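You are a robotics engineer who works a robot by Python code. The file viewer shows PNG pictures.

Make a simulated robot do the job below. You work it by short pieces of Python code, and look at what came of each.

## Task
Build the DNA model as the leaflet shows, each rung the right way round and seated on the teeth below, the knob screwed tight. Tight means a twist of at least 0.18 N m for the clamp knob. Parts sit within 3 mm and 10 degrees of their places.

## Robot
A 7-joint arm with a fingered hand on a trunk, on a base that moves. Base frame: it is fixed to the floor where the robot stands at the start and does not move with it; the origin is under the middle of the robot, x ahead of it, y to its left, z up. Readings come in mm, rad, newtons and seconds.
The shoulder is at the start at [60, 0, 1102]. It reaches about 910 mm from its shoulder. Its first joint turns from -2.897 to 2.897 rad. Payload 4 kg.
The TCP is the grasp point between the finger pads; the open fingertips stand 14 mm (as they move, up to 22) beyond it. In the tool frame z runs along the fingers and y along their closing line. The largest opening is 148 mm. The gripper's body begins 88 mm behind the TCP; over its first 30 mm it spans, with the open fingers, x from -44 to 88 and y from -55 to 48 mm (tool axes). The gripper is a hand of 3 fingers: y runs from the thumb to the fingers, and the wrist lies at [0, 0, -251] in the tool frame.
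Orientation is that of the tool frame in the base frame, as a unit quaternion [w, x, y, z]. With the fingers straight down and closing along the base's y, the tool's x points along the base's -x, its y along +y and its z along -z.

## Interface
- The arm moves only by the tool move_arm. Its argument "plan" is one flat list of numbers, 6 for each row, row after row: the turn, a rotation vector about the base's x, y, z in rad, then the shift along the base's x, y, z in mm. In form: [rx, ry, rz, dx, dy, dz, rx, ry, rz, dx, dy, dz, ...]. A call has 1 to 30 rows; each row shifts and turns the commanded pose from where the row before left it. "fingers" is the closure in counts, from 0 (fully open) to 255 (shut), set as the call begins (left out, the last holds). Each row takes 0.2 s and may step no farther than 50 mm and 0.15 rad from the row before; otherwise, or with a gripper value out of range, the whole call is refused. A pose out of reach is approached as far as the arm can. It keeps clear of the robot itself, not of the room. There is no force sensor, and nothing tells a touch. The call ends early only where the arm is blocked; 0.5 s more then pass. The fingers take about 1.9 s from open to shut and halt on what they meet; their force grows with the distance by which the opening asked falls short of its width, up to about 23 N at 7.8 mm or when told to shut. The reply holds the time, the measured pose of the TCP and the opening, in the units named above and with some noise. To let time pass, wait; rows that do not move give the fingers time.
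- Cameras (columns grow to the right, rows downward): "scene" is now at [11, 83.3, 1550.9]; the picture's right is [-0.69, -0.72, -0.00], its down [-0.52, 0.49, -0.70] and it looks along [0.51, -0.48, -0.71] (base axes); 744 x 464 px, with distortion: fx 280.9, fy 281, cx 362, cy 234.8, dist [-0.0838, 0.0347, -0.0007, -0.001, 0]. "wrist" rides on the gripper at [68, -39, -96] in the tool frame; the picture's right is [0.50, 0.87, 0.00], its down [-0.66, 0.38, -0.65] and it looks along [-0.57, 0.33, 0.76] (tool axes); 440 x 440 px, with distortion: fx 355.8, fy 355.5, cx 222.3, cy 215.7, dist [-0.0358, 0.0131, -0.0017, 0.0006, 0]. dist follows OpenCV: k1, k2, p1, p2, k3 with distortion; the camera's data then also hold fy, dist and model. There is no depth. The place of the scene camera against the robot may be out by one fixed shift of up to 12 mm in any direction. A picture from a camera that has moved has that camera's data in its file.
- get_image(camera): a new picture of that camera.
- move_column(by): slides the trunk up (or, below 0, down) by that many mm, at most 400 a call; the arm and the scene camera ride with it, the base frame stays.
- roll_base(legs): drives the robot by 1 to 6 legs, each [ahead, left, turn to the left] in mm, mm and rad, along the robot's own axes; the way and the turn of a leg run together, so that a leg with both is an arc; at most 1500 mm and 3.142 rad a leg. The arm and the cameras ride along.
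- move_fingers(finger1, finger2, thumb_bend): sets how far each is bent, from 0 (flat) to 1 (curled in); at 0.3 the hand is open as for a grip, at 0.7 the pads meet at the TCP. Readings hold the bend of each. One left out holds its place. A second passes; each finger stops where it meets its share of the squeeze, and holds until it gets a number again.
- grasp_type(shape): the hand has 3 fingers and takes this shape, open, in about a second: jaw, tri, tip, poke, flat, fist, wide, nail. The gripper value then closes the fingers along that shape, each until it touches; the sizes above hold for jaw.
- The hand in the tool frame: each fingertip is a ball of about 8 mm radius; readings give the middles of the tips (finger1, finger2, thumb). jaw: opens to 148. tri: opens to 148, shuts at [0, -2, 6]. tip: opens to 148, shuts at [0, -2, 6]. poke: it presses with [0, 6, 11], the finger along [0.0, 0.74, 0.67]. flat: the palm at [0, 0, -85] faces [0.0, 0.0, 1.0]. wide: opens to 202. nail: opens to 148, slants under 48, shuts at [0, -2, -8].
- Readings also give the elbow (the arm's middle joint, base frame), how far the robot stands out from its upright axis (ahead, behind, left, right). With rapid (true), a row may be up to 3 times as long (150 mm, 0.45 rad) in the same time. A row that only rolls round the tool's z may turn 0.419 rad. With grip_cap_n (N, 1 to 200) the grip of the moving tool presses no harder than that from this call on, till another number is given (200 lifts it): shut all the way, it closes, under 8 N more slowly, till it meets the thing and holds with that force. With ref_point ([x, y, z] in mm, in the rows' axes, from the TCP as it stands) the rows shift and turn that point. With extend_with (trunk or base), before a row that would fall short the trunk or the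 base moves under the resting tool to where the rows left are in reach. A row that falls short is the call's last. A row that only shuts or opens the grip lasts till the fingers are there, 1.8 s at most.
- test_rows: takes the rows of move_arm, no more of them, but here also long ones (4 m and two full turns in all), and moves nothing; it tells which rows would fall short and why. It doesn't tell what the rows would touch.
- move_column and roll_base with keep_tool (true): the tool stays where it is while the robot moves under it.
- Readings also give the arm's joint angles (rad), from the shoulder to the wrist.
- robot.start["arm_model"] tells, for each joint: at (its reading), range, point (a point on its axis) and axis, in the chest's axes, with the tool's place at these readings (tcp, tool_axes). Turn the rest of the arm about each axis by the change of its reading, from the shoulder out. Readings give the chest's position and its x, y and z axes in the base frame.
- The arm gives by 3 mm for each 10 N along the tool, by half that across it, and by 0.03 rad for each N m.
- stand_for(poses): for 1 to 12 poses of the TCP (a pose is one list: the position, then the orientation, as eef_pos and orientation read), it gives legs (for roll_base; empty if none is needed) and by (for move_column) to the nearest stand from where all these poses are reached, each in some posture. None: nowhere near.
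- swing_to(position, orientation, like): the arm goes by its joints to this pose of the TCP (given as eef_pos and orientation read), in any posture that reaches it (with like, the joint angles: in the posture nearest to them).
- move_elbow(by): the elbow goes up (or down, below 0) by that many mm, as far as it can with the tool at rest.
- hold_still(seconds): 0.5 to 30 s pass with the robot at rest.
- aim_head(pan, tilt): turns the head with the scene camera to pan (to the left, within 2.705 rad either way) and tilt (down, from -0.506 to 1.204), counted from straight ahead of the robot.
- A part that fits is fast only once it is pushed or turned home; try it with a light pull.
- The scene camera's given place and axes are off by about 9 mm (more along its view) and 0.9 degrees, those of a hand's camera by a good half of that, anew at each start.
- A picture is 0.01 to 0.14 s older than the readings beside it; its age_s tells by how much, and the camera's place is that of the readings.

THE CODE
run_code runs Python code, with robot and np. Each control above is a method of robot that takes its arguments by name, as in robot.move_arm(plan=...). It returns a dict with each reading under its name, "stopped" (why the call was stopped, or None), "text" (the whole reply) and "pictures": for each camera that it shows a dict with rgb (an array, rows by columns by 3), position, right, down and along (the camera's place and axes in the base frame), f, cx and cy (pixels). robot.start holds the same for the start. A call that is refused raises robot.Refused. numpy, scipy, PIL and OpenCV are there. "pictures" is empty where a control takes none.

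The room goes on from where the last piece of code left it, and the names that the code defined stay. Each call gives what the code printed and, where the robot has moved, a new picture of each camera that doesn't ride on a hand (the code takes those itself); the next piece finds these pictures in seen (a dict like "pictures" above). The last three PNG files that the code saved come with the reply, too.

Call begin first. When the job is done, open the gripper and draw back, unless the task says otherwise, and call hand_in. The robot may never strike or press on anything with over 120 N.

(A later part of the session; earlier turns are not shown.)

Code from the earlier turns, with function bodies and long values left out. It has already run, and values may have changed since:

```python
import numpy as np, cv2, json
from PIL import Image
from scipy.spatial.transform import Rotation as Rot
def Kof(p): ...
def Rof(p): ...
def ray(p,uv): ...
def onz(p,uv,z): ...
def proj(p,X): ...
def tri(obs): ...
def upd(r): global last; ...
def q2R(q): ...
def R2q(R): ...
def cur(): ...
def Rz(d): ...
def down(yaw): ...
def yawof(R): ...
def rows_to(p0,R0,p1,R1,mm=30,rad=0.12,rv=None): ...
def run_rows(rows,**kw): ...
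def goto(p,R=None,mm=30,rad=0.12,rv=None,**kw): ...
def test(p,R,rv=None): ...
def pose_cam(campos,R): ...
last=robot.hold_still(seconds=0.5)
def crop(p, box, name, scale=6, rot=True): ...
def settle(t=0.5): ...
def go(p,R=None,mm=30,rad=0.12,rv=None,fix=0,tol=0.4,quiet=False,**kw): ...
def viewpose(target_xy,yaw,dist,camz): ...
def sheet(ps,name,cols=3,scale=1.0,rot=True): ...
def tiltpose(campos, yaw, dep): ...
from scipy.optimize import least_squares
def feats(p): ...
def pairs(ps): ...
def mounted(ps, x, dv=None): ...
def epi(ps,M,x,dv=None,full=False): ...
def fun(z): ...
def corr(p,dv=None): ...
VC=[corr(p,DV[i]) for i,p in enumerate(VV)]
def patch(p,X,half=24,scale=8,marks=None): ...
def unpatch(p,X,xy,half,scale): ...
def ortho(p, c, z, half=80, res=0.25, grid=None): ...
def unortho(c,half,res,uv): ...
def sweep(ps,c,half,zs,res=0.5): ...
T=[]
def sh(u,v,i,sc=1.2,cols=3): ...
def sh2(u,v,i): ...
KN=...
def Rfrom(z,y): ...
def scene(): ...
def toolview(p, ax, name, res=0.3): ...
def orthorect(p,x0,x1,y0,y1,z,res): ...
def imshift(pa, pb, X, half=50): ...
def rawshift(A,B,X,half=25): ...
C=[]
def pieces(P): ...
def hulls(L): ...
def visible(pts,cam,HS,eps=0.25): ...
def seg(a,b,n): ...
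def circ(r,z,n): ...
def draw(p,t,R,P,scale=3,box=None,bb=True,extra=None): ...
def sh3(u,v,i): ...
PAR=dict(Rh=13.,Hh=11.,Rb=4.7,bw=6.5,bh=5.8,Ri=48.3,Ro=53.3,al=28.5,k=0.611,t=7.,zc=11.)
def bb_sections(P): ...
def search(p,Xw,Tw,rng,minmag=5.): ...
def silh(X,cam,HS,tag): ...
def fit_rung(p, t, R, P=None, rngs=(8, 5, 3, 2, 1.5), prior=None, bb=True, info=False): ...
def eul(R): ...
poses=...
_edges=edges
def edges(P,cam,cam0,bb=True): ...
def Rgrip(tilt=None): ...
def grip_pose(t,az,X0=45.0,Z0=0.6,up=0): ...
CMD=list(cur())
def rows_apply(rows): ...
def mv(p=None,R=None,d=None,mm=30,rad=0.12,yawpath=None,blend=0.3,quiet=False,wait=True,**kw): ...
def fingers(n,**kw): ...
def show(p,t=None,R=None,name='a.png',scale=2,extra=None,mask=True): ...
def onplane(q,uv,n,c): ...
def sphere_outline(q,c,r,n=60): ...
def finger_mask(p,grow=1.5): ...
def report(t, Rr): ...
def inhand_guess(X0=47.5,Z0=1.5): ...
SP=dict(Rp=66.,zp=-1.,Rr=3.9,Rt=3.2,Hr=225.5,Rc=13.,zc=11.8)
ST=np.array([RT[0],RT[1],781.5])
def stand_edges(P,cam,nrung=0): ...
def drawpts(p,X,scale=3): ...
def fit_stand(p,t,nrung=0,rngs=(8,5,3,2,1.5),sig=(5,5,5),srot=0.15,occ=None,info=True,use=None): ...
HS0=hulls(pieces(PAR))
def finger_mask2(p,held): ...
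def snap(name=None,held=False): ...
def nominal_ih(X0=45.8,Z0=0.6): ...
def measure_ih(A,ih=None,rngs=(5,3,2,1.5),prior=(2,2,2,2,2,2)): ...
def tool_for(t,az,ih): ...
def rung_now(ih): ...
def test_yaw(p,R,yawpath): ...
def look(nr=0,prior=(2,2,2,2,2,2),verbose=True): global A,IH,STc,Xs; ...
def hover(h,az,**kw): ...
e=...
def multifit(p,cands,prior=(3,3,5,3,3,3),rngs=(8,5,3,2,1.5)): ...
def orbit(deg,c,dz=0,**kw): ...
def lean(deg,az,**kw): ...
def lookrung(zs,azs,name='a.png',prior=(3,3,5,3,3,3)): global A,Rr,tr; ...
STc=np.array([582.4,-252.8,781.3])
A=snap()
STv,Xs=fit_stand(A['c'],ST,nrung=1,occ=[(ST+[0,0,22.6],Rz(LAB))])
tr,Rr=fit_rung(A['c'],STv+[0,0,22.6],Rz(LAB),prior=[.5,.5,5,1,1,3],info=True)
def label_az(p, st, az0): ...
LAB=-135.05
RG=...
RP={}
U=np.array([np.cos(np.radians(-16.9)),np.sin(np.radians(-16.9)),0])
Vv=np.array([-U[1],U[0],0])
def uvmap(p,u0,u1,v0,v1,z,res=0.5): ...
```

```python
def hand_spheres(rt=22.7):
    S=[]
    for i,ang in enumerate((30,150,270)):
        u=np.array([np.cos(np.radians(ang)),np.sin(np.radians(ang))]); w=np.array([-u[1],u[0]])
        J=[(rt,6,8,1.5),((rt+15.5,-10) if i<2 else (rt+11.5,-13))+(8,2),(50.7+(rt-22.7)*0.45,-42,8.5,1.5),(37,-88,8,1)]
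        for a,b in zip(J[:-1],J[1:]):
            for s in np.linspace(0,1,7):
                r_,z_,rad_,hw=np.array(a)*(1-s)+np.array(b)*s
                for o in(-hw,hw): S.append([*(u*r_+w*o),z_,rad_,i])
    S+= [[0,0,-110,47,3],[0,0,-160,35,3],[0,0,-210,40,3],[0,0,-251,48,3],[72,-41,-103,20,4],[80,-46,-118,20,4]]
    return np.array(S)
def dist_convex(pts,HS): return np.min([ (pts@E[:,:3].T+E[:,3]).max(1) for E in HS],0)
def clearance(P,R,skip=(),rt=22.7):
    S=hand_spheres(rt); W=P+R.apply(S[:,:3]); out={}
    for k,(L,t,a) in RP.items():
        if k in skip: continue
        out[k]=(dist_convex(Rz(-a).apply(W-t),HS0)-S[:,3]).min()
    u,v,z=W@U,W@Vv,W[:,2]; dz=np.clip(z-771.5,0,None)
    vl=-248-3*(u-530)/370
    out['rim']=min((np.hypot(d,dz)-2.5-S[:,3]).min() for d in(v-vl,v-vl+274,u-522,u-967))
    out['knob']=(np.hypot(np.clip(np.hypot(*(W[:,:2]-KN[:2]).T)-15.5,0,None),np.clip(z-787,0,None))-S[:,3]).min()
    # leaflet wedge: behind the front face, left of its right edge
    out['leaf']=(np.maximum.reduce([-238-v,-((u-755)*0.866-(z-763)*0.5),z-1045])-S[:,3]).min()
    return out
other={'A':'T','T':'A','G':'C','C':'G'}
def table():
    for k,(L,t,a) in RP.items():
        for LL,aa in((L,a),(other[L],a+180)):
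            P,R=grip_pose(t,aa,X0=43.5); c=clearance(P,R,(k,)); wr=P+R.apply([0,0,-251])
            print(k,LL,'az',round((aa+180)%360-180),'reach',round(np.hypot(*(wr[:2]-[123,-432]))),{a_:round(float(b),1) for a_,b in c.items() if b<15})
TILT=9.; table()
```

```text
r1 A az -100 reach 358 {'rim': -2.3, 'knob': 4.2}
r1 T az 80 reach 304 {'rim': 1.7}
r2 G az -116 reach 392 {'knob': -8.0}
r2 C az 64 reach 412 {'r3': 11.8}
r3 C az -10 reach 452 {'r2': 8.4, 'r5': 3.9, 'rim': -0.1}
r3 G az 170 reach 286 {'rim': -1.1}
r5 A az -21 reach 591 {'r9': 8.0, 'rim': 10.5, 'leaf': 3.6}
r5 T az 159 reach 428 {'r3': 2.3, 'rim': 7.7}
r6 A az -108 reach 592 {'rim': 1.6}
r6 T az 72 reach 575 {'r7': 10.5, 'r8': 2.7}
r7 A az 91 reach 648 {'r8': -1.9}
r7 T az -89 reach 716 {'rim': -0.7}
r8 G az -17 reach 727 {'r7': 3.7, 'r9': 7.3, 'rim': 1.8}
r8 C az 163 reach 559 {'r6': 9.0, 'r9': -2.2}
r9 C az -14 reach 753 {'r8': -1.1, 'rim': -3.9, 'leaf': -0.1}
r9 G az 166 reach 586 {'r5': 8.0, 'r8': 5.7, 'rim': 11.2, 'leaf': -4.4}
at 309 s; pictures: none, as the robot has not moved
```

```python
def wrap(a): return (a+180)%360-180
YAW=[-70.]
def yaw_near(y,lo=-250,hi=80):
    y=wrap(y)
    return y-360 if y>hi else y
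def travel(P,R,yaw,z=1085,mm=35):
    # up, across with the turn, stop above the goal
    if CMD[0][2]<z-3: mv([CMD[0][0],CMD[0][1],z],mm=25,quiet=True,wait=False,blend=0)
    y0=YAW[0]+wrap(yawof(CMD[1])-YAW[0])
    mv([P[0],P[1],max(z,P[2])],R,yawpath=yaw-y0,mm=mm,rad=0.14); YAW[0]=yaw
def approach(k,letter,X0=43.5,Y0=0,n=204,yaw=None,z=1085,ups=(55,22,9)):
    global A,tr,Rr
    L,t,a=RP[k]; az=wrap(a if letter==L else a+180); t=t.copy()
    def tgt(up):
        P,R=grip_pose(t,az,X0=X0,Z0=0.7,up=up); return P+Rz(az).apply([0,Y0,0]),R
    yaw=yaw_near(az+90) if yaw is None else yaw
    fingers(n,grip_cap_n=7.5)
    travel(*tgt(55),yaw,z=z); ims=[]
    for i,up in enumerate(list(ups)+[0,0,0]):
        mv(*tgt(up),mm=25 if i==0 else 6,blend=0.3 if i==0 else 0,quiet=i>0)
        A=snap(); t1,Rr=fit_rung(A['c'],t,Rz(az),prior=[.3,.3,5,4,4,3],rngs=(8,5,3,2,1.5) if i==0 else (5,3,2,1.5),info=True); report(t1,Rr)
        if i==0: ims.append(show(A['c'],t1,Rr,None))
        tr=t1; az=eul(Rr)[0]; t=t1 if i==0 else 0.4*t+0.6*t1
        if up==0:
            h=Rr.inv().apply(CMD[0]+CMD[1].apply([0,0,6])-t1)-[X0,Y0,0.7]
            if abs(h[0])<1.3 and abs(h[1])<1.2 and abs(h[2])<0.75: break
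    ims.append(show(A['c'],t1,Rr,None)); sheet(ims,'a.png',2,0.8,rot=False)
approach('r5','T')
```

```text
fingers 204 28.3 [[20.1, 11.0, 6.2], [-20.3, 11.1, 5.9], [-0.4, -23.1, 6.5]]
at [ 586.9 -478.  1082.4] err [ 0.33  0.76 -2.6 ] rot [0.32 0.04 0.  ] q [-0.194, 0.237, 0.024, 1.726, -0.051, 1.03, 0.309] open 28.3
at [ 586.8 -478.7  839.7] err [0.23 0.06 2.77] rot [0.25 0.13 0.06] q [-0.218, 0.644, -0.007, 1.967, -0.089, 0.384, 0.361] open 28.3
 fit n 190 med 0.19 inl 0.86
 rung [ 628.35 -494.    773.  ] [159.59   0.24   0.16] hand in rung frame [43.24  0.4  59.01] rot [-0.13 -0.3  -0.21]
 fit n 143 med 0.39 inl 0.62
 rung [ 628.92 -495.38  772.19] [159.21  -0.14  -0.15] hand in rung frame [44.57 -0.86 23.4 ] rot [0.38 0.14 0.15]
 fit n 152 med 0.58 inl 0.51
 rung [ 628.3  -494.74  774.  ] [159.45   0.04  -0.03] hand in rung frame [43.1  -0.24  8.24] rot [-0.24 -0.04  0.03]
 fit n 212 med 0.29 inl 0.75
 rung [ 627.72 -494.06  774.36] [159.28   0.3   -0.17] hand in rung frame [42.56  0.54 -0.03] rot [ 0.17 -0.3   0.17]
at 324 s; pictures: scene, a.png
```

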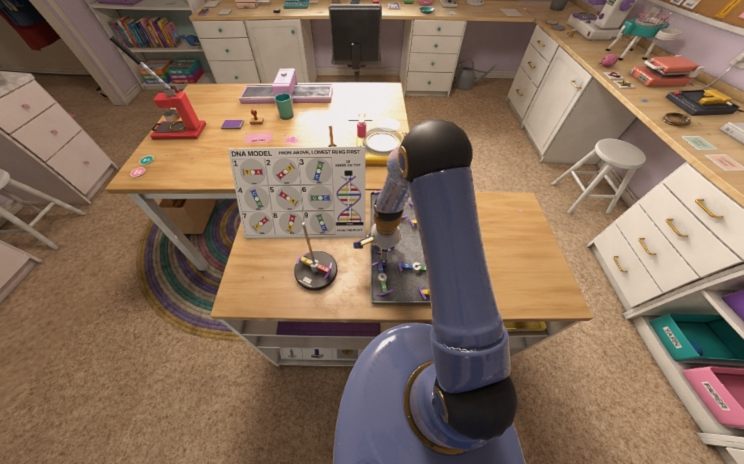

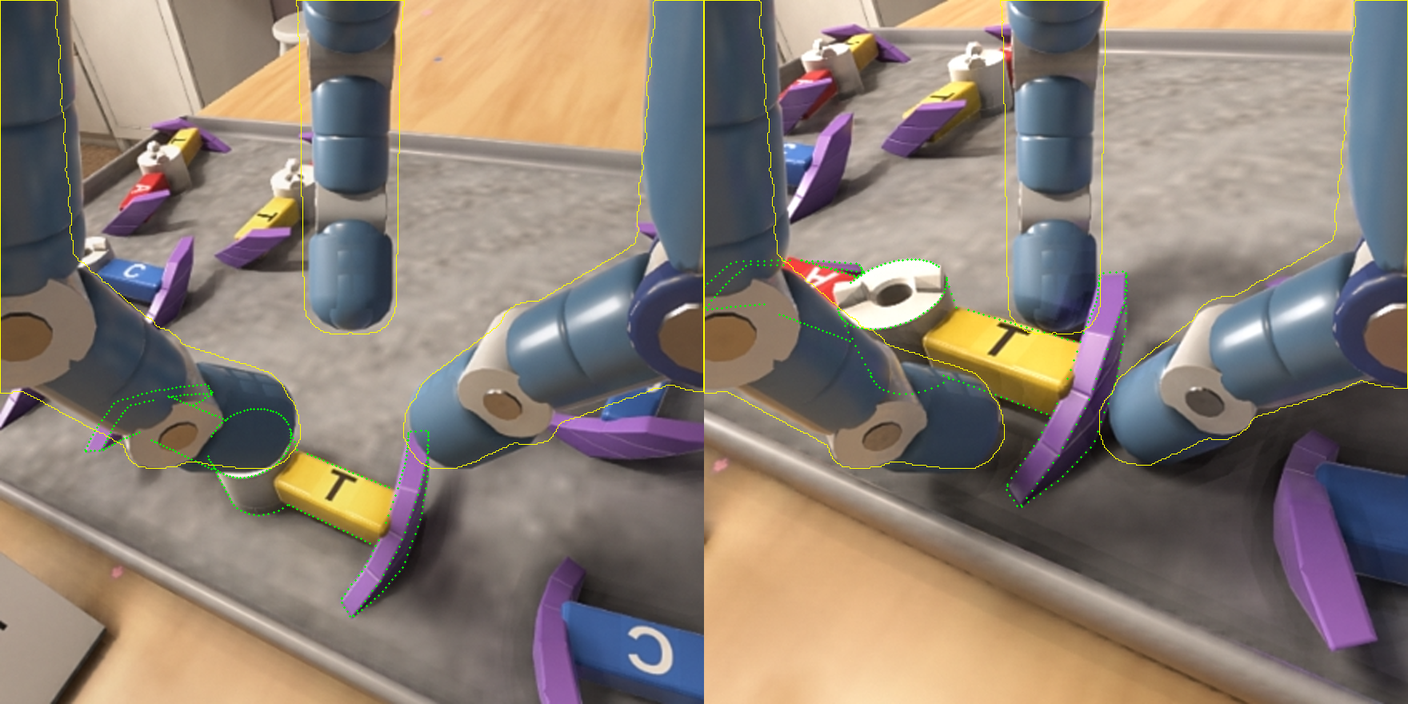

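```python
def mf(**kw):
    upd(robot.move_fingers(**kw)); settle(); print('bend',last['bend'],last['fingertips'])
def nominal_ih(X0=43.5,Z0=0.6):
    Ri=Rgrip().inv(); return np.array([0,0,6.])-Ri.apply([X0,0,Z0]),Ri
def tool_of(t,R): return CMD[1].inv().apply(t-CMD[0]),CMD[1].inv()*R
IH=tool_of(tr,Rr); ims=[]
mf(finger1=0.75,finger2=0.75)
A=snap(held=True); IH=measure_ih(A,IH,rngs=(6,4,2,1.5)); ims.append(show(A['tool'],*IH,None))
mf(thumb_bend=0.7)
A=snap(held=True); IH=measure_ih(A,IH,rngs=(6,4,2,1.5)); ims.append(show(A['tool'],*IH,None))
sheet(ims,'a.png',2,0.8,rot=False)
```

```text
bend [0.67, 0.67, 0.62] [[13.3, 6.9, 5.0], [-13.5, 7.0, 3.9], [0.9, -22.6, 4.8]]
 fit n 208 med 0.37 inl 0.64
 in hand: finger axis in rung frame [41.12 -1.72  0.88] rot [-1.71 -1.06  1.39] hub in tool [-0.5  40.63 12.57]
bend [0.67, 0.66, 0.63] [[13.3, 6.9, 5.0], [-14.0, 7.4, 4.8], [-0.3, -20.9, 6.5]]
 fit n 201 med 0.33 inl 0.68
 in hand: finger axis in rung frame [41.67 -1.92  1.18] rot [-1.81 -1.41  2.28] hub in tool [-0.6  41.18 12.7 ]
at 327 s; pictures: scene, a.png
```

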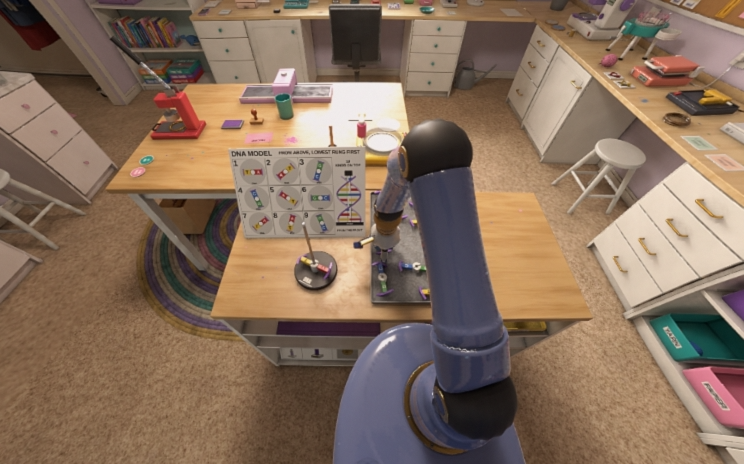

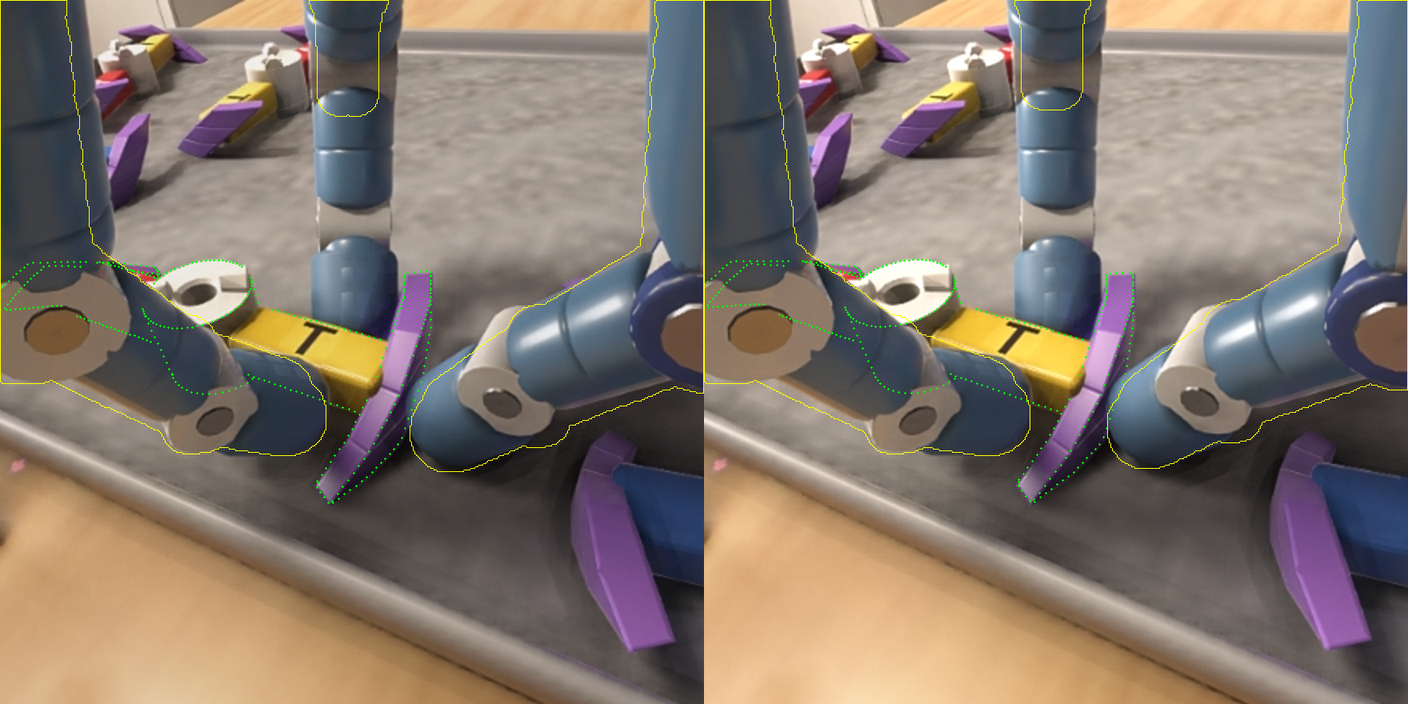

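```python
PAR=dict(PAR); PAR.update(c=18.,h=10.8,Ri=48.7,Ro=54.7,zc=10.9)
def bbv(P,i,j,r):
    # level i (0..3), j = -1,0,1 across, radius r
    f=-1+2*i/3; a=np.radians(f*P['c']+j*P['h']); return np.array([r*np.cos(a),r*np.sin(a),f*P['zc']])
def pieces(P):
    L=[]; a=np.linspace(0,2*np.pi,40,endpoint=False)
    L.append(np.array([[P['Rh']*np.cos(x),P['Rh']*np.sin(x),z] for x in a for z in(-P['Hh'],P['Hh'])]))
    for s in(1,-1):
        S=np.array([s,s,1.])
        L.append(np.array([[x,y,z] for x in(11,P['Ri']) for y in(-P['bw'],P['bw']) for z in(-P['bh'],P['bh'])])*S)
        for i in range(3): L.append(np.array([bbv(P,i+d,j,r) for d in(0,1) for j in(-1,0,1) for r in(P['Ri'],P['Ro'])])*S)
        L.append(np.array([[r,y*r/13,z] for r in(6,13) for y,z in((-3.8,P['Hh']),(3.8,P['Hh']),(-1.5,P['Hh']+4),(1.5,P['Hh']+4))])@Rz(36).as_matrix().T*S)
    return L
def edges(P,cam,cam0,bb=True):
    X,Tn,tag=_edges(P,cam,cam0,False); k=tag!='bore'; E=[(X[k],Tn[k])]; tag=list(tag[k]); Ri,Ro=P['Ri'],P['Ro']
    for s in(1,-1):
        S=np.array([s,s,1.])
        def add(a,b,n): E.append(seg(bbv(P,*a)*S,bbv(P,*b)*S,n)); tag.extend(['bb']*n)
        for i in range(3):
            for j in(-1,1):
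                for r in(Ri,Ro): add((i,j,r),(i+1,j,r),7)
        for i in(0,3):
            add((i,-1,Ri),(i,1,Ri),12); add((i,-1,Ro),(i,0,Ro),6); add((i,0,Ro),(i,1,Ro),6)
            for j in(-1,1): add((i,j,Ri),(i,j,Ro),5)
    return np.vstack([e[0] for e in E]),np.vstack([e[1] for e in E]),np.array(tag)
views=[(p,t,R) for p,(t,R) in zip(C,poses)]
names=['Hh','bw','bh','Ri','Ro','c','h','zc']
for it in range(4):
    HS=hulls(pieces(PAR)); data=[]
    for p,t,R in views:
        cam=R.inv().apply(p['position']-t); X,Tn,tag=edges(PAR,cam,cam); v=np.where(visible(X,cam,HS))[0]
        q,nn,ok,mag=search(p,t+R.apply(X[v]),R.apply(Tn[v]),2 if it<2 else 1.5); data.append((cam,v[ok],q[ok],nn[ok]))
    def f(z):
        P=dict(PAR); P.update(dict(zip(names,z[:len(names)]))); out=[]
        for i,((p,t,R),(cam,v,q,nn)) in enumerate(zip(views,data)):
            x=z[len(names)+6*i:][:6]; X=edges(P,cam,cam)[0][v]
            out.append(((proj(p,t+x[3:]+(Rot.from_rotvec(np.radians(x[:3]))*R).apply(X))-q)*nn).sum(1))
        return np.concatenate(out)
    o=least_squares(f,np.r_[[PAR[k] for k in names],np.zeros(6*len(views))],loss='cauchy',f_scale=0.3)
    PAR.update(dict(zip(names,map(float,o.x[:len(names)]))))
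    views=[(p,t+x[3:],Rot.from_rotvec(np.radians(x[:3]))*R) for (p,t,R),x in zip(views,o.x[len(names):].reshape(-1,6))]
    print({k:round(PAR[k],2) for k in names},np.median(abs(o.fun)),(abs(o.fun)<0.6).mean())
HS0=hulls(pieces(PAR))
for p,t,R in views: print(t,eul(R))
IH=measure_ih(A,nominal_ih(41.8,0),rngs=(4,3,2,1.5,1.2))
Image.fromarray(show(A['tool'],*IH,None,5)[700:1650,200:1450]).save('a.png')
```

```text
{'Hh': 10.73, 'bw': 6.92, 'bh': 4.59, 'Ri': 48.76, 'Ro': 54.71, 'c': 17.66, 'h': 10.88, 'zc': 10.76} 0.1837620466895401 0.8377281947261663
{'Hh': 10.73, 'bw': 6.92, 'bh': 4.59, 'Ri': 48.74, 'Ro': 54.7, 'c': 17.64, 'h': 10.89, 'zc': 10.77} 0.18438856210970275 0.8372562205783457
{'Hh': 10.72, 'bw': 6.92, 'bh': 4.59, 'Ri': 48.72, 'Ro': 54.69, 'c': 17.63, 'h': 10.9, 'zc': 10.77} 0.18304438999764683 0.8492871690427699
{'Hh': 10.72, 'bw': 6.92, 'bh': 4.59, 'Ri': 48.72, 'Ro': 54.69, 'c': 17.63, 'h': 10.9, 'zc': 10.77} 0.18423450760399035 0.8513238289205702
[ 581.19 -585.09  776.17] [-86.21   0.2   -0.02]
[ 583.09 -586.79  775.11] [-86.4   -0.06  -0.17]
[ 582.54 -583.96  775.02] [-86.54  -0.09  -0.25]
[ 581.86 -584.14  775.58] [-86.33  -0.05  -0.12]
 fit n 185 med 0.29 inl 0.65
 in hand: finger axis in rung frame [41.67 -1.78  1.03] rot [-1.5  -1.24  1.97] hub in tool [-0.69 41.18 12.67]
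at 327 s; pictures: a.png
```

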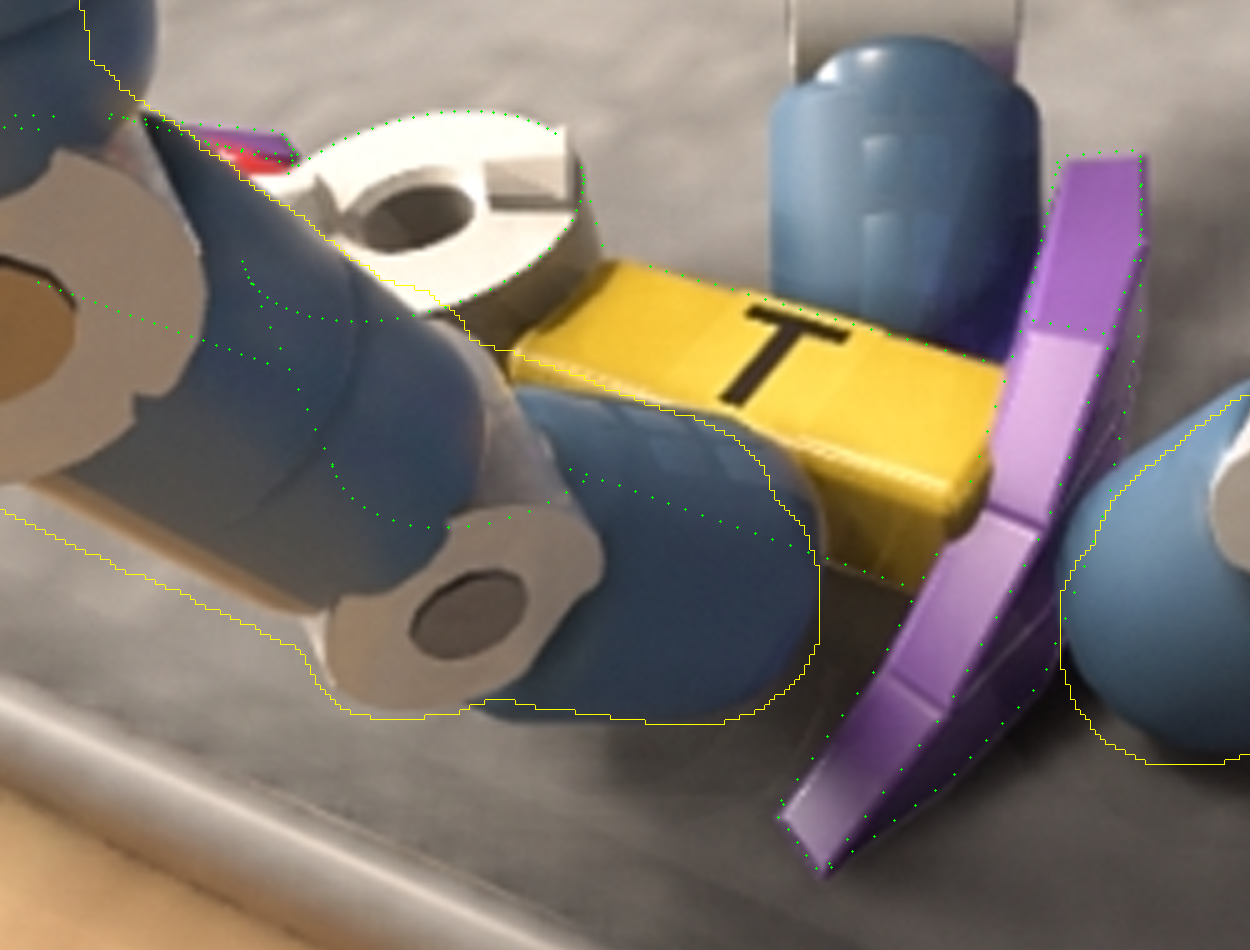

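```python
ims=[]
for (p,t,R),s in [(views[0],-1),(views[2],1),(views[3],1),(views[1],-1)]:
    cam=R.inv().apply(p['position']-t); X,Tn,tag=edges(PAR,cam,cam); v=visible(X,cam,HS0)
    ims.append(patch(p,t+R.apply([s*47,0,0]),68,5,t+R.apply(X[v])))
sheet(ims,'a.png',2,1,rot=False)
```

```text
at 327 s; pictures: a.png
```

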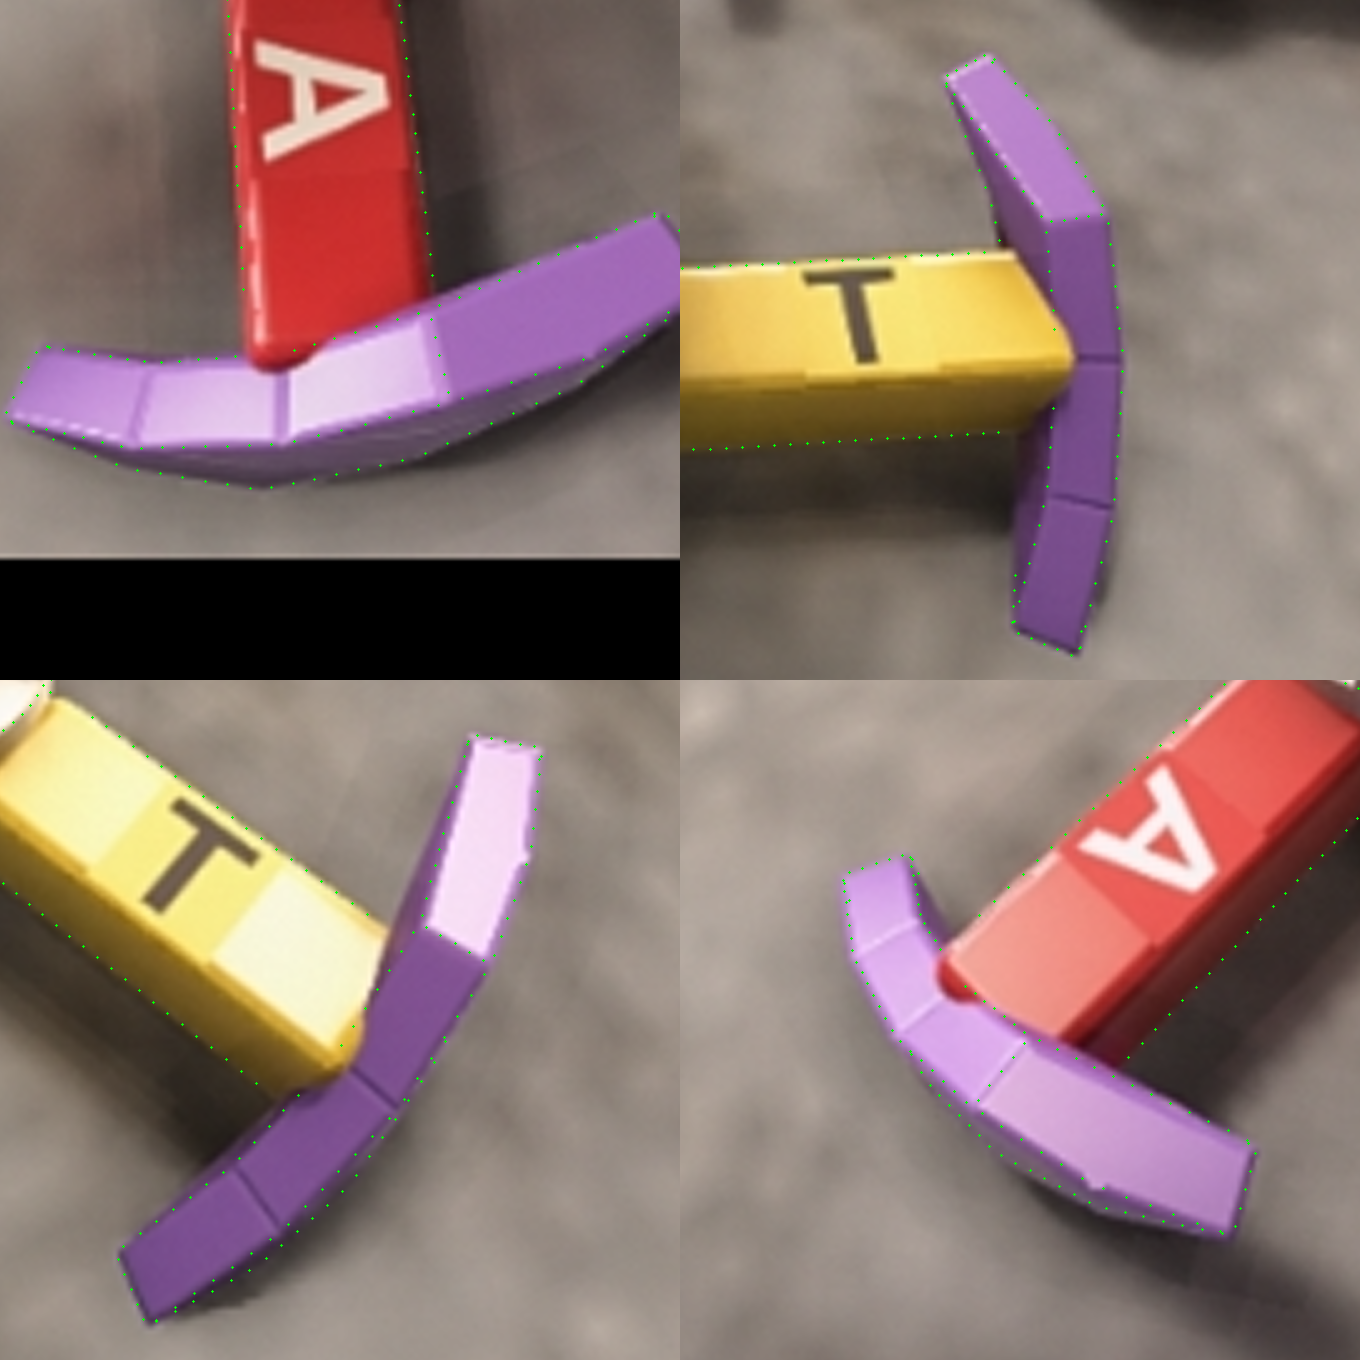

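```python
def edges_all(P,cam):
    X,Tn,tag=_edges(P,cam,cam,False); k=tag!='bore'; E=[(X[k],Tn[k])]; tag=list(tag[k]); Ri,Ro=P['Ri'],P['Ro']
    for s in(1,-1):
        S=np.array([s,s,1.])
        def add(a,b,n,t='bb'): E.append(seg(bbv(P,*a)*S,bbv(P,*b)*S,n)); tag.extend([t]*n)
        for i in range(3):
            for j in(-1,1):
                for r in(Ri,Ro): add((i,j,r),(i+1,j,r),7)
            add((i,-1,Ri),(i+1,1,Ri),14,'dg')
            add((i,0,Ro),(i+1,0,Ro),7,'dg')
        for i in(0,3):
            add((i,-1,Ri),(i,1,Ri),12); add((i,-1,Ro),(i,0,Ro),6); add((i,0,Ro),(i,1,Ro),6)
            for j in(-1,1): add((i,j,Ri),(i,j,Ro),6)
    return np.vstack([e[0] for e in E]),np.vstack([e[1] for e in E]),np.array(tag)
def usable(P,cam,HS):
    X,Tn,tag=edges_all(P,cam); v=visible(X,cam,HS,eps=0.1)
    d=X-cam; d/=np.linalg.norm(d,axis=1,keepdims=True); n=np.cross(d,Tn); n/=np.linalg.norm(n,axis=1,keepdims=True)+1e-9
    def bg(o):
        Y=X+n*o; return visible(cam+(Y-cam)*2.5,cam,HS,eps=0)
    sil=bg(0.2)|bg(-0.2); near=bg(1.3)|bg(-1.3)
    keep=v&(sil|(~near&(tag!='dg')))
    w=np.where(sil|(tag=='top'),1.0,0.5)
    return X,Tn,tag,np.where(keep)[0],w
def fit_rung(p,t,R,P=None,rngs=(8,5,3,2,1.5),prior=None,bb=True,info=False,ret=False):
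    P=P or PAR; HS=HS0; t=np.array(t,float); x=np.zeros(6)
    sg=np.array(prior if prior is not None else [10,10,30,30,30,30],float)
    def pose(x): return t+x[3:],Rot.from_rotvec(np.radians(x[:3]))*R
    for rng in rngs:
        t1,R1=pose(x); cam=R1.inv().apply(p['position']-t1)
        X,Tn,tag,v,w=usable(P,cam,HS); X,Tn,w=X[v],Tn[v],w[v]
        q,nn,ok,mag=search(p,t1+R1.apply(X),R1.apply(Tn),rng); X,q,nn,w=X[ok],q[ok],nn[ok],w[ok]*np.clip(mag[ok]/20,0.4,1)
        sc=max(0.3,rng/5)
        def f(x):
            t1,R1=pose(x); e=((proj(p,t1+R1.apply(X))-q)*nn).sum(1)/sc
            return np.r_[w*np.sign(e)*np.sqrt(np.log1p(e**2))*0.7,x/sg]
        o=least_squares(f,x); x=o.x
    t1,R1=pose(x); e=((proj(p,t1+R1.apply(X))-q)*nn).sum(1)
    FIT['n']=len(e); FIT['inl']=(abs(e)<0.6).mean(); FIT['good']=int((abs(e)<0.6).sum())
    if info: print(' fit n',len(e),'med',np.median(abs(e)).round(2),'inl',FIT['inl'].round(2),end='')
    return t1,R1
FIT={}
def edges(P,cam,cam0,bb=True):
    X,Tn,tag,v,w=usable(P,cam,HS0); return X[v],Tn[v],tag[v]
for it in range(3):
    HS0=hulls(pieces(PAR)); data=[]
    for p,t,R in views:
        cam=R.inv().apply(p['position']-t); X,Tn,tag,v,w=usable(PAR,cam,HS0)
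        q,nn,ok,mag=search(p,t+R.apply(X[v]),R.apply(Tn[v]),1.5); data.append((cam,v[ok],q[ok],nn[ok]))
    def f(z):
        P=dict(PAR); P.update(dict(zip(names,z[:len(names)]))); out=[]
        for i,((p,t,R),(cam,v,q,nn)) in enumerate(zip(views,data)):
            x=z[len(names)+6*i:][:6]; X=edges_all(P,cam)[0][v]
            out.append(((proj(p,t+x[3:]+(Rot.from_rotvec(np.radians(x[:3]))*R).apply(X))-q)*nn).sum(1))
        return np.concatenate(out)
    o=least_squares(f,np.r_[[PAR[k] for k in names],np.zeros(6*len(views))],loss='cauchy',f_scale=0.3)
    PAR.update(dict(zip(names,map(float,o.x[:len(names)]))))
    views=[(p,t+x[3:],Rot.from_rotvec(np.radians(x[:3]))*R) for (p,t,R),x in zip(views,o.x[len(names):].reshape(-1,6))]
    print({k:round(PAR[k],2) for k in names},np.median(abs(o.fun)),(abs(o.fun)<0.6).mean())
HS0=hulls(pieces(PAR))
for p,t,R in views: print(t,eul(R))
for X0 in (41,42,43): IH=measure_ih(A,nominal_ih(X0,0),rngs=(4,3,2,1.5,1.2))
Image.fromarray(show(A['tool'],*IH,None,5)[700:1650,200:1450]).save('a.png')
```

```text
{'Hh': 10.77, 'bw': 6.93, 'bh': 4.59, 'Ri': 48.82, 'Ro': 54.79, 'c': 17.64, 'h': 10.87, 'zc': 10.79} 0.17507715559965176 0.8673253352152435
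{'Hh': 10.77, 'bw': 6.92, 'bh': 4.61, 'Ri': 48.83, 'Ro': 54.81, 'c': 17.64, 'h': 10.88, 'zc': 10.78} 0.17244517083149086 0.8637005649717514
{'Hh': 10.76, 'bw': 6.92, 'bh': 4.61, 'Ri': 48.83, 'Ro': 54.8, 'c': 17.64, 'h': 10.89, 'zc': 10.78} 0.17266883226325794 0.864406779661017
[ 581.19 -585.24  775.9 ] [-86.2    0.18   0.08]
[ 583.09 -586.71  775.07] [-86.41  -0.09  -0.17]
[ 582.66 -583.95  774.78] [-86.52  -0.09  -0.3 ]
[ 581.92 -584.08  775.42] [-86.35  -0.11  -0.04]
 fit n 172 med 0.2 inl 0.72 in hand: finger axis in rung frame [40.76 -0.59 -0.12] rot [-1.06 -0.65  2.23] hub in tool [ 0.14 40.35 11.79]
 fit n 172 med 0.2 inl 0.72 in hand: finger axis in rung frame [40.76 -0.6  -0.11] rot [-1.06 -0.66  2.24] hub in tool [ 0.13 40.35 11.8 ]
 fit n 125 med 0.29 inl 0.69 in hand: finger axis in rung frame [43.82 -3.99  3.64] rot [-1.81 -2.23  2.  ] hub in tool [-2.53 43.17 14.88]
at 327 s; pictures: a.png
```

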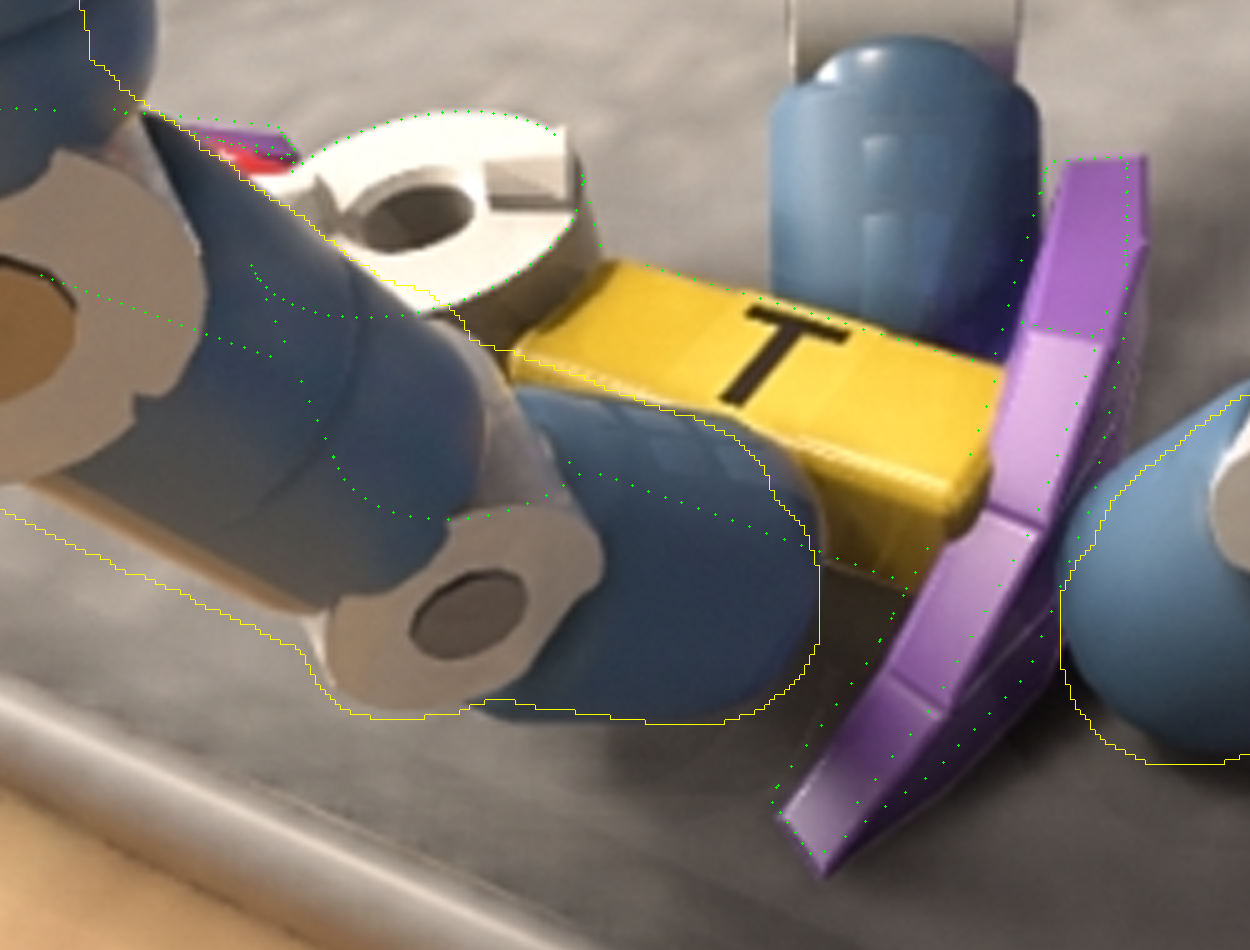

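```python
def measure_ih(A,ih=None,rngs=(4,3,2,1.5,1.2),prior=(2,2,2,2,2,2),starts=((0,0,0),(-1.2,0,0),(1.2,0,0)),quiet=False):
    t,R=ih or nominal_ih(); best=None
    for s in starts:
        t1,R1=fit_rung(A['tool'],t+R.apply(s),R,prior=prior,rngs=rngs)
        if best is None or FIT['good']>best[0]: best=(FIT['good'],FIT['n'],t1,R1)
    t,R=best[2:]; FIT['good'],FIT['n']=best[:2]
    if not quiet: print(' ih',best[0],'/',best[1],'axis in rung',R.inv().apply(np.array([0,0,6])-t),'rot',eul(R.inv()*Rgrip().inv()),'hub',t,'open',last['opening'])
    return t,R
IH=measure_ih(A,nominal_ih(41,0)); i1=show(A['tool'],*IH,None,4)[550:1350,150:1150]
mv(d=[0,0,30],mm=6); A=snap(held=True); IH=measure_ih(A,IH)
mv(d=[-30,0,270],mm=22); A=snap(held=True); IH=measure_ih(A,IH); print(last['fingertips'])
Image.fromarray(np.hstack([i1,show(A['tool'],*IH,None,4)[550:1350,150:1150]])).resize((1600,640)).save('a.png')
```

```text
ih 125 / 172 axis in rung [40.72 -0.51 -0.18] rot [-1.03 -0.62  2.2 ] hub [ 0.19 40.32 11.75] open 16.1
at [ 587.6 -478.9  809.8] err [ 0.75  0.28 -0.23] rot [-0.13  0.29 -0.05] q [-0.243, 0.724, -0.028, 1.951, -0.091, 0.323, 0.375] open 17.3
 ih 135 / 183 axis in rung [40.96 -1.2   0.45] rot [-0.17  1.18  2.94] hub [-1.01 40.23 13.74] open 17.3
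at [ 556.5 -478.3 1080.7] err [-0.57  0.79  0.74] rot [-0.12  0.04  0.03] q [-0.166, 0.155, 0.051, 1.841, -0.065, 0.997, 0.314] open 17.3
 ih 123 / 176 axis in rung [40.95 -1.29  0.34] rot [-0.19  2.09  3.11] hub [-1.05 40.11 14.27] open 17.3
[[13.3, 6.9, 5.0], [-14.0, 7.4, 4.8], [0.5, -21.9, 7.5]]
at 332 s; pictures: scene, a.png
```

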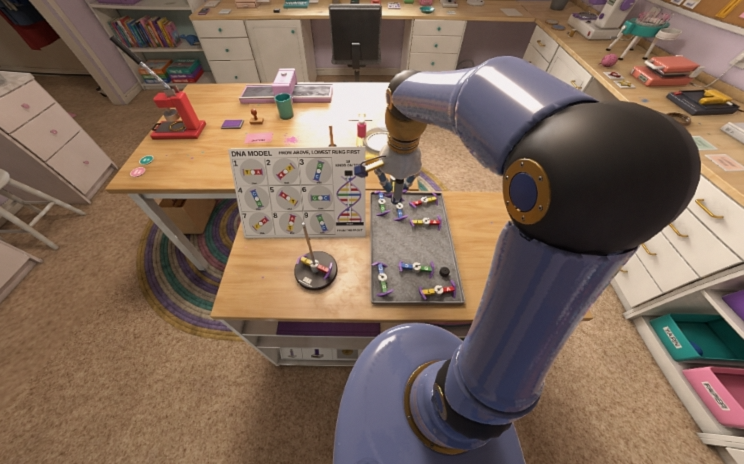

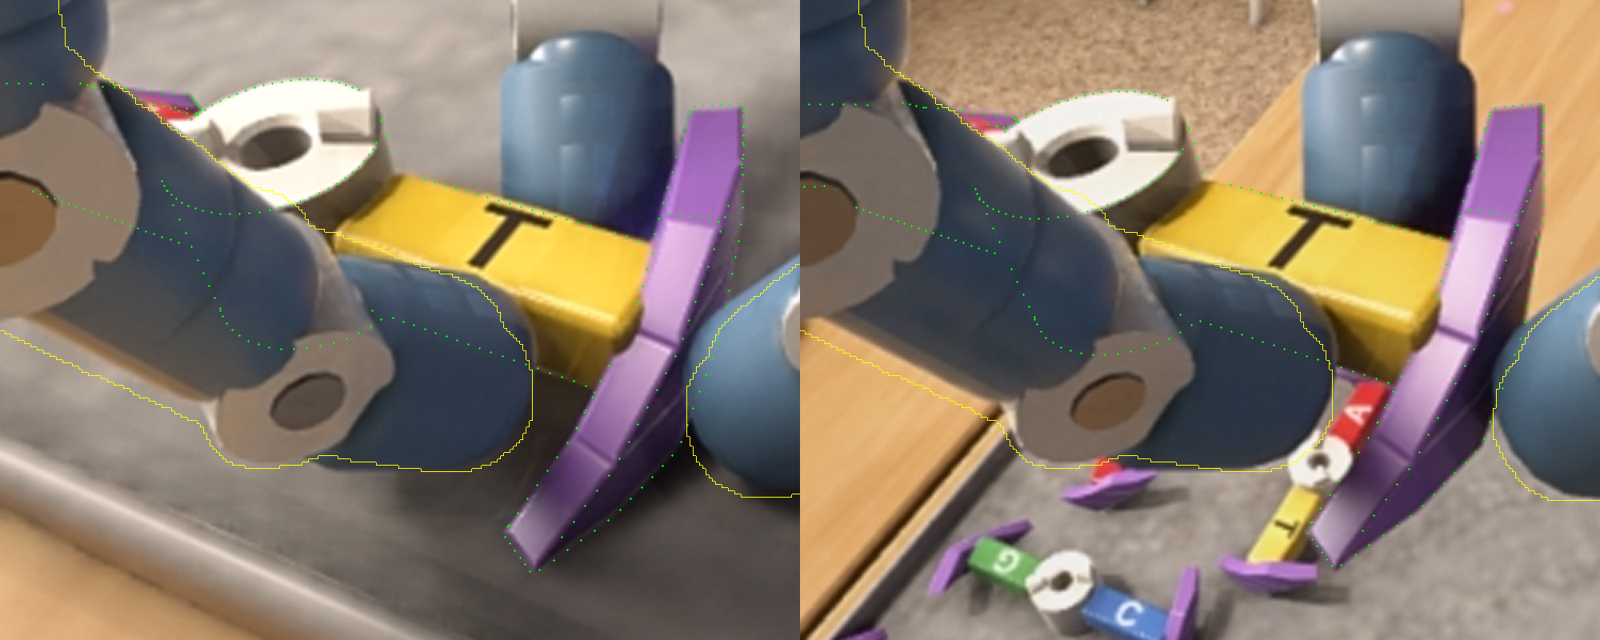

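```python
STK=[]  # placed rungs: (height over plate, az)
STK.append((22.4,-132.9))
def look(prior=(2,2,2,2,2,2),stand=True,starts=((0,0,0),(-1.2,0,0),(1.2,0,0))):
    global IH,STc,A,Xs
    A=snap(held=True); IH=measure_ih(A,IH,prior=prior,starts=starts)
    tr,Rr=rung_now(IH)
    if stand:
        occ=[(tr,Rr)]+[(STc+[0,0,z],Rz(a)) for z,a in STK]
        s,Xs=fit_stand(A['c'],STc,nrung=len(STK),occ=occ,rngs=(5,3,2,1.5),sig=(1.5,1.5,1.2),info=False)
        OBS.append(s); STc=s
    b=tr+Rr.apply([0,0,-11]); e=b-(STc+[0,0,SP['Hr']])
    print('   >> stand',STc,'hub bottom - rod top',e,'rung rot',eul(Rr))
    return e
def to_rod(az,yaw):
    global IH,STc,OBS,e
    OBS=[]; STc=np.array([582.,-252.8,780.5])
    P,R=tool_for([STc[0],STc[1],1090],az,IH); travel(P,R,yaw,z=1080,mm=28)
    A=snap(held=True); IH=measure_ih(A,IH)
    STc,_=fit_stand(A['c'],STc,nrung=len(STK),occ=[rung_now(IH)]+[(STc+[0,0,z],Rz(a)) for z,a in STK]); OBS.append(STc)
    ims=[]
    for h in [55,15,5]:
        hover(h,az,mm=12,quiet=True); e=look(); ims.append(show(A['c'],*rung_now(IH),name=None,extra=Xs)[250:,:600])
        STc=np.mean(OBS,0)*0.5+0.5*STc
    Image.fromarray(np.hstack(ims)).save('a.png'); print('mean stand',np.mean(OBS,0))
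AZ=LAB+36
to_rod(AZ,wrap(AZ+90))
```

```text
at [ 573.2 -296.  1093.7] err [-0.59 -1.88 -2.52] rot [ 0.23  0.2  -0.14] q [-0.187, 0.276, 0.384, 1.665, 0.066, 1.093, -1.178] open 17.3
 ih 152 / 182 axis in rung [40.96 -1.15  0.2 ] rot [0.07 3.09 2.59] hub [-1.1  40.   14.83] open 17.3
 stand top [ 583.11 -252.57 1008.11] tilt [-0.27 -0.15] {'cap': (11, 0.08), 'capn': (12, 0.09), 'plate': (39, 0.06), 'rod': (59, 0.07), 'tip': (28, 0.34)}
 ih 158 / 184 axis in rung [41.13 -1.29  0.44] rot [0.06 3.   2.68] hub [-1.21 40.12 15.04] open 17.3
   >> stand [ 583.26 -253.59  782.55] hub bottom - rod top [-0.02  1.18 54.82] rung rot [-99.03   0.09  -0.09]
 ih 153 / 182 axis in rung [41.01 -1.18  0.24] rot [0.11 3.32 2.56] hub [-1.14 40.   15.04] open 17.3
   >> stand [ 583.42 -254.27  781.3 ] hub bottom - rod top [-0.27  0.76 16.21] rung rot [-99.11  -0.32   0.12]
 ih 160 / 182 axis in rung [40.99 -1.16  0.21] rot [0.1  3.39 2.56] hub [-1.11 39.98 15.06] open 17.3
   >> stand [ 584.07 -253.75  780.47] hub bottom - rod top [-0.76 -0.15  6.22] rung rot [-99.05  -0.06  -0.01]
mean stand [ 583.47 -253.54  781.72]
at 340 s; pictures: scene, a.png
```

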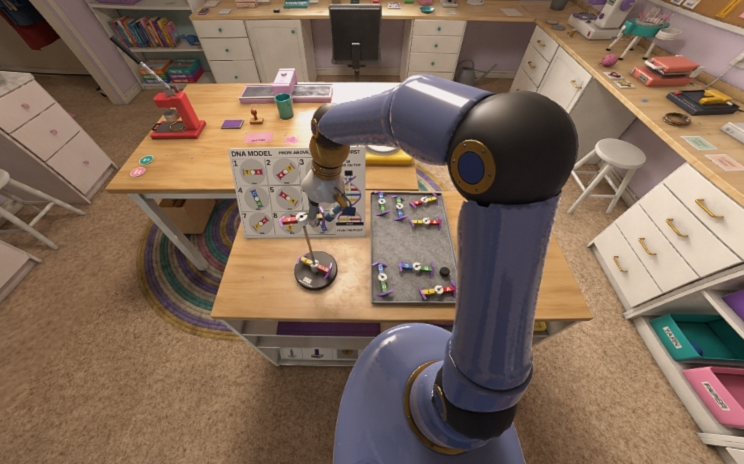

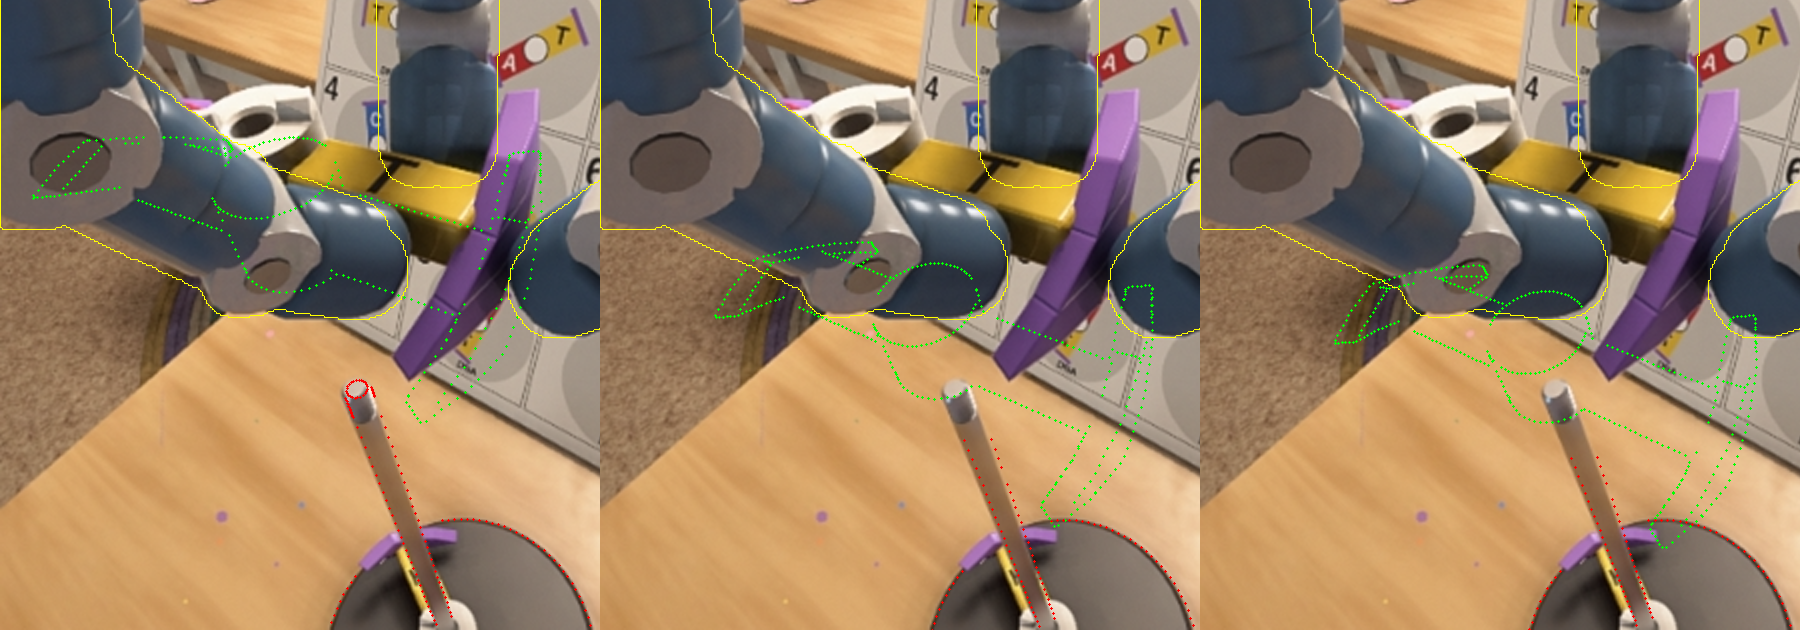

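```python
def descend(az,hs,mm=3,show_every=True,stop=1.5):
    global e,STc,XY,IHr
    ims=[]
    for h in hs:
        P,R=tool_for(np.r_[XY[:2],XY[2]+SP['Hr']+11+h],az,IHr); mv(P,R,mm=mm,blend=0,quiet=True)
        print('h',h,end=''); e=look(stand=True)
        dsh=CMD[1].apply(IH[0]-IHr[0]); drot=np.degrees((IHr[1].inv()*IH[1]).as_rotvec()); print('   shift in hand',dsh,'turn (rung axes)',drot)
        ims.append(show(A['c'],*rung_now(IH),name=None,extra=Xs)[150:,:620])
        XY=XY*0.7+0.3*STc
        if dsh[2]>stop or FIT['good']<70 or last['opening']<12: print('!! stop'); break
    sheet(ims[-4:],'a.png',4,0.7,rot=False)
IHr=IH; XY=np.mean(OBS[1:],0)
descend(AZ,[-4,-14,-28,-45])
```

```text
h -4 ih 156 / 184 axis in rung [40.99 -1.16  0.2 ] rot [0.14 3.48 2.54] hub [-1.14 39.97 15.1 ] open 17.3
   >> stand [ 582.42 -254.98  781.05] hub bottom - rod top [ 1.19  1.09 -3.66] rung rot [-99.09  -0.09   0.02]
   shift in hand [ 0.03 -0.01 -0.05] turn (rung axes) [ 0.02 -0.09 -0.04]
h -14 ih 155 / 187 axis in rung [41.   -1.15  0.2 ] rot [0.13 3.62 2.56] hub [-1.12 39.95 15.2 ] open 17.3
   >> stand [ 581.93 -254.67  780.57] hub bottom - rod top [  1.32   0.43 -13.4 ] rung rot [-99.08  -0.23   0.  ]
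   shift in hand [ 0.02  0.   -0.15] turn (rung axes) [ 0.   -0.23 -0.03]
h -28 ih 164 / 188 axis in rung [41.15 -1.15  0.23] rot [1.61 3.5  2.46] hub [-2.18 40.06 15.22] open 17.3
   >> stand [ 583.41 -254.79  780.47] hub bottom - rod top [  0.52   0.37 -27.47] rung rot [-100.56   -0.11    0.11]
   shift in hand [ 1.07 -0.06 -0.1 ] turn (rung axes) [ 0.11 -0.11 -1.51]
h -45 ih 154 / 178 axis in rung [41.31 -1.03  0.23] rot [1.06 3.87 2.77] hub [-1.65 40.18 15.5 ] open 17.4
   >> stand [ 583.11 -254.34  780.2 ] hub bottom - rod top [  0.44  -0.02 -44.66] rung rot [-99.99  -0.48  -0.2 ]
   shift in hand [ 0.59  0.2  -0.37] turn (rung axes) [-0.2  -0.48 -0.94]
at 347 s; pictures: scene, a.png
```

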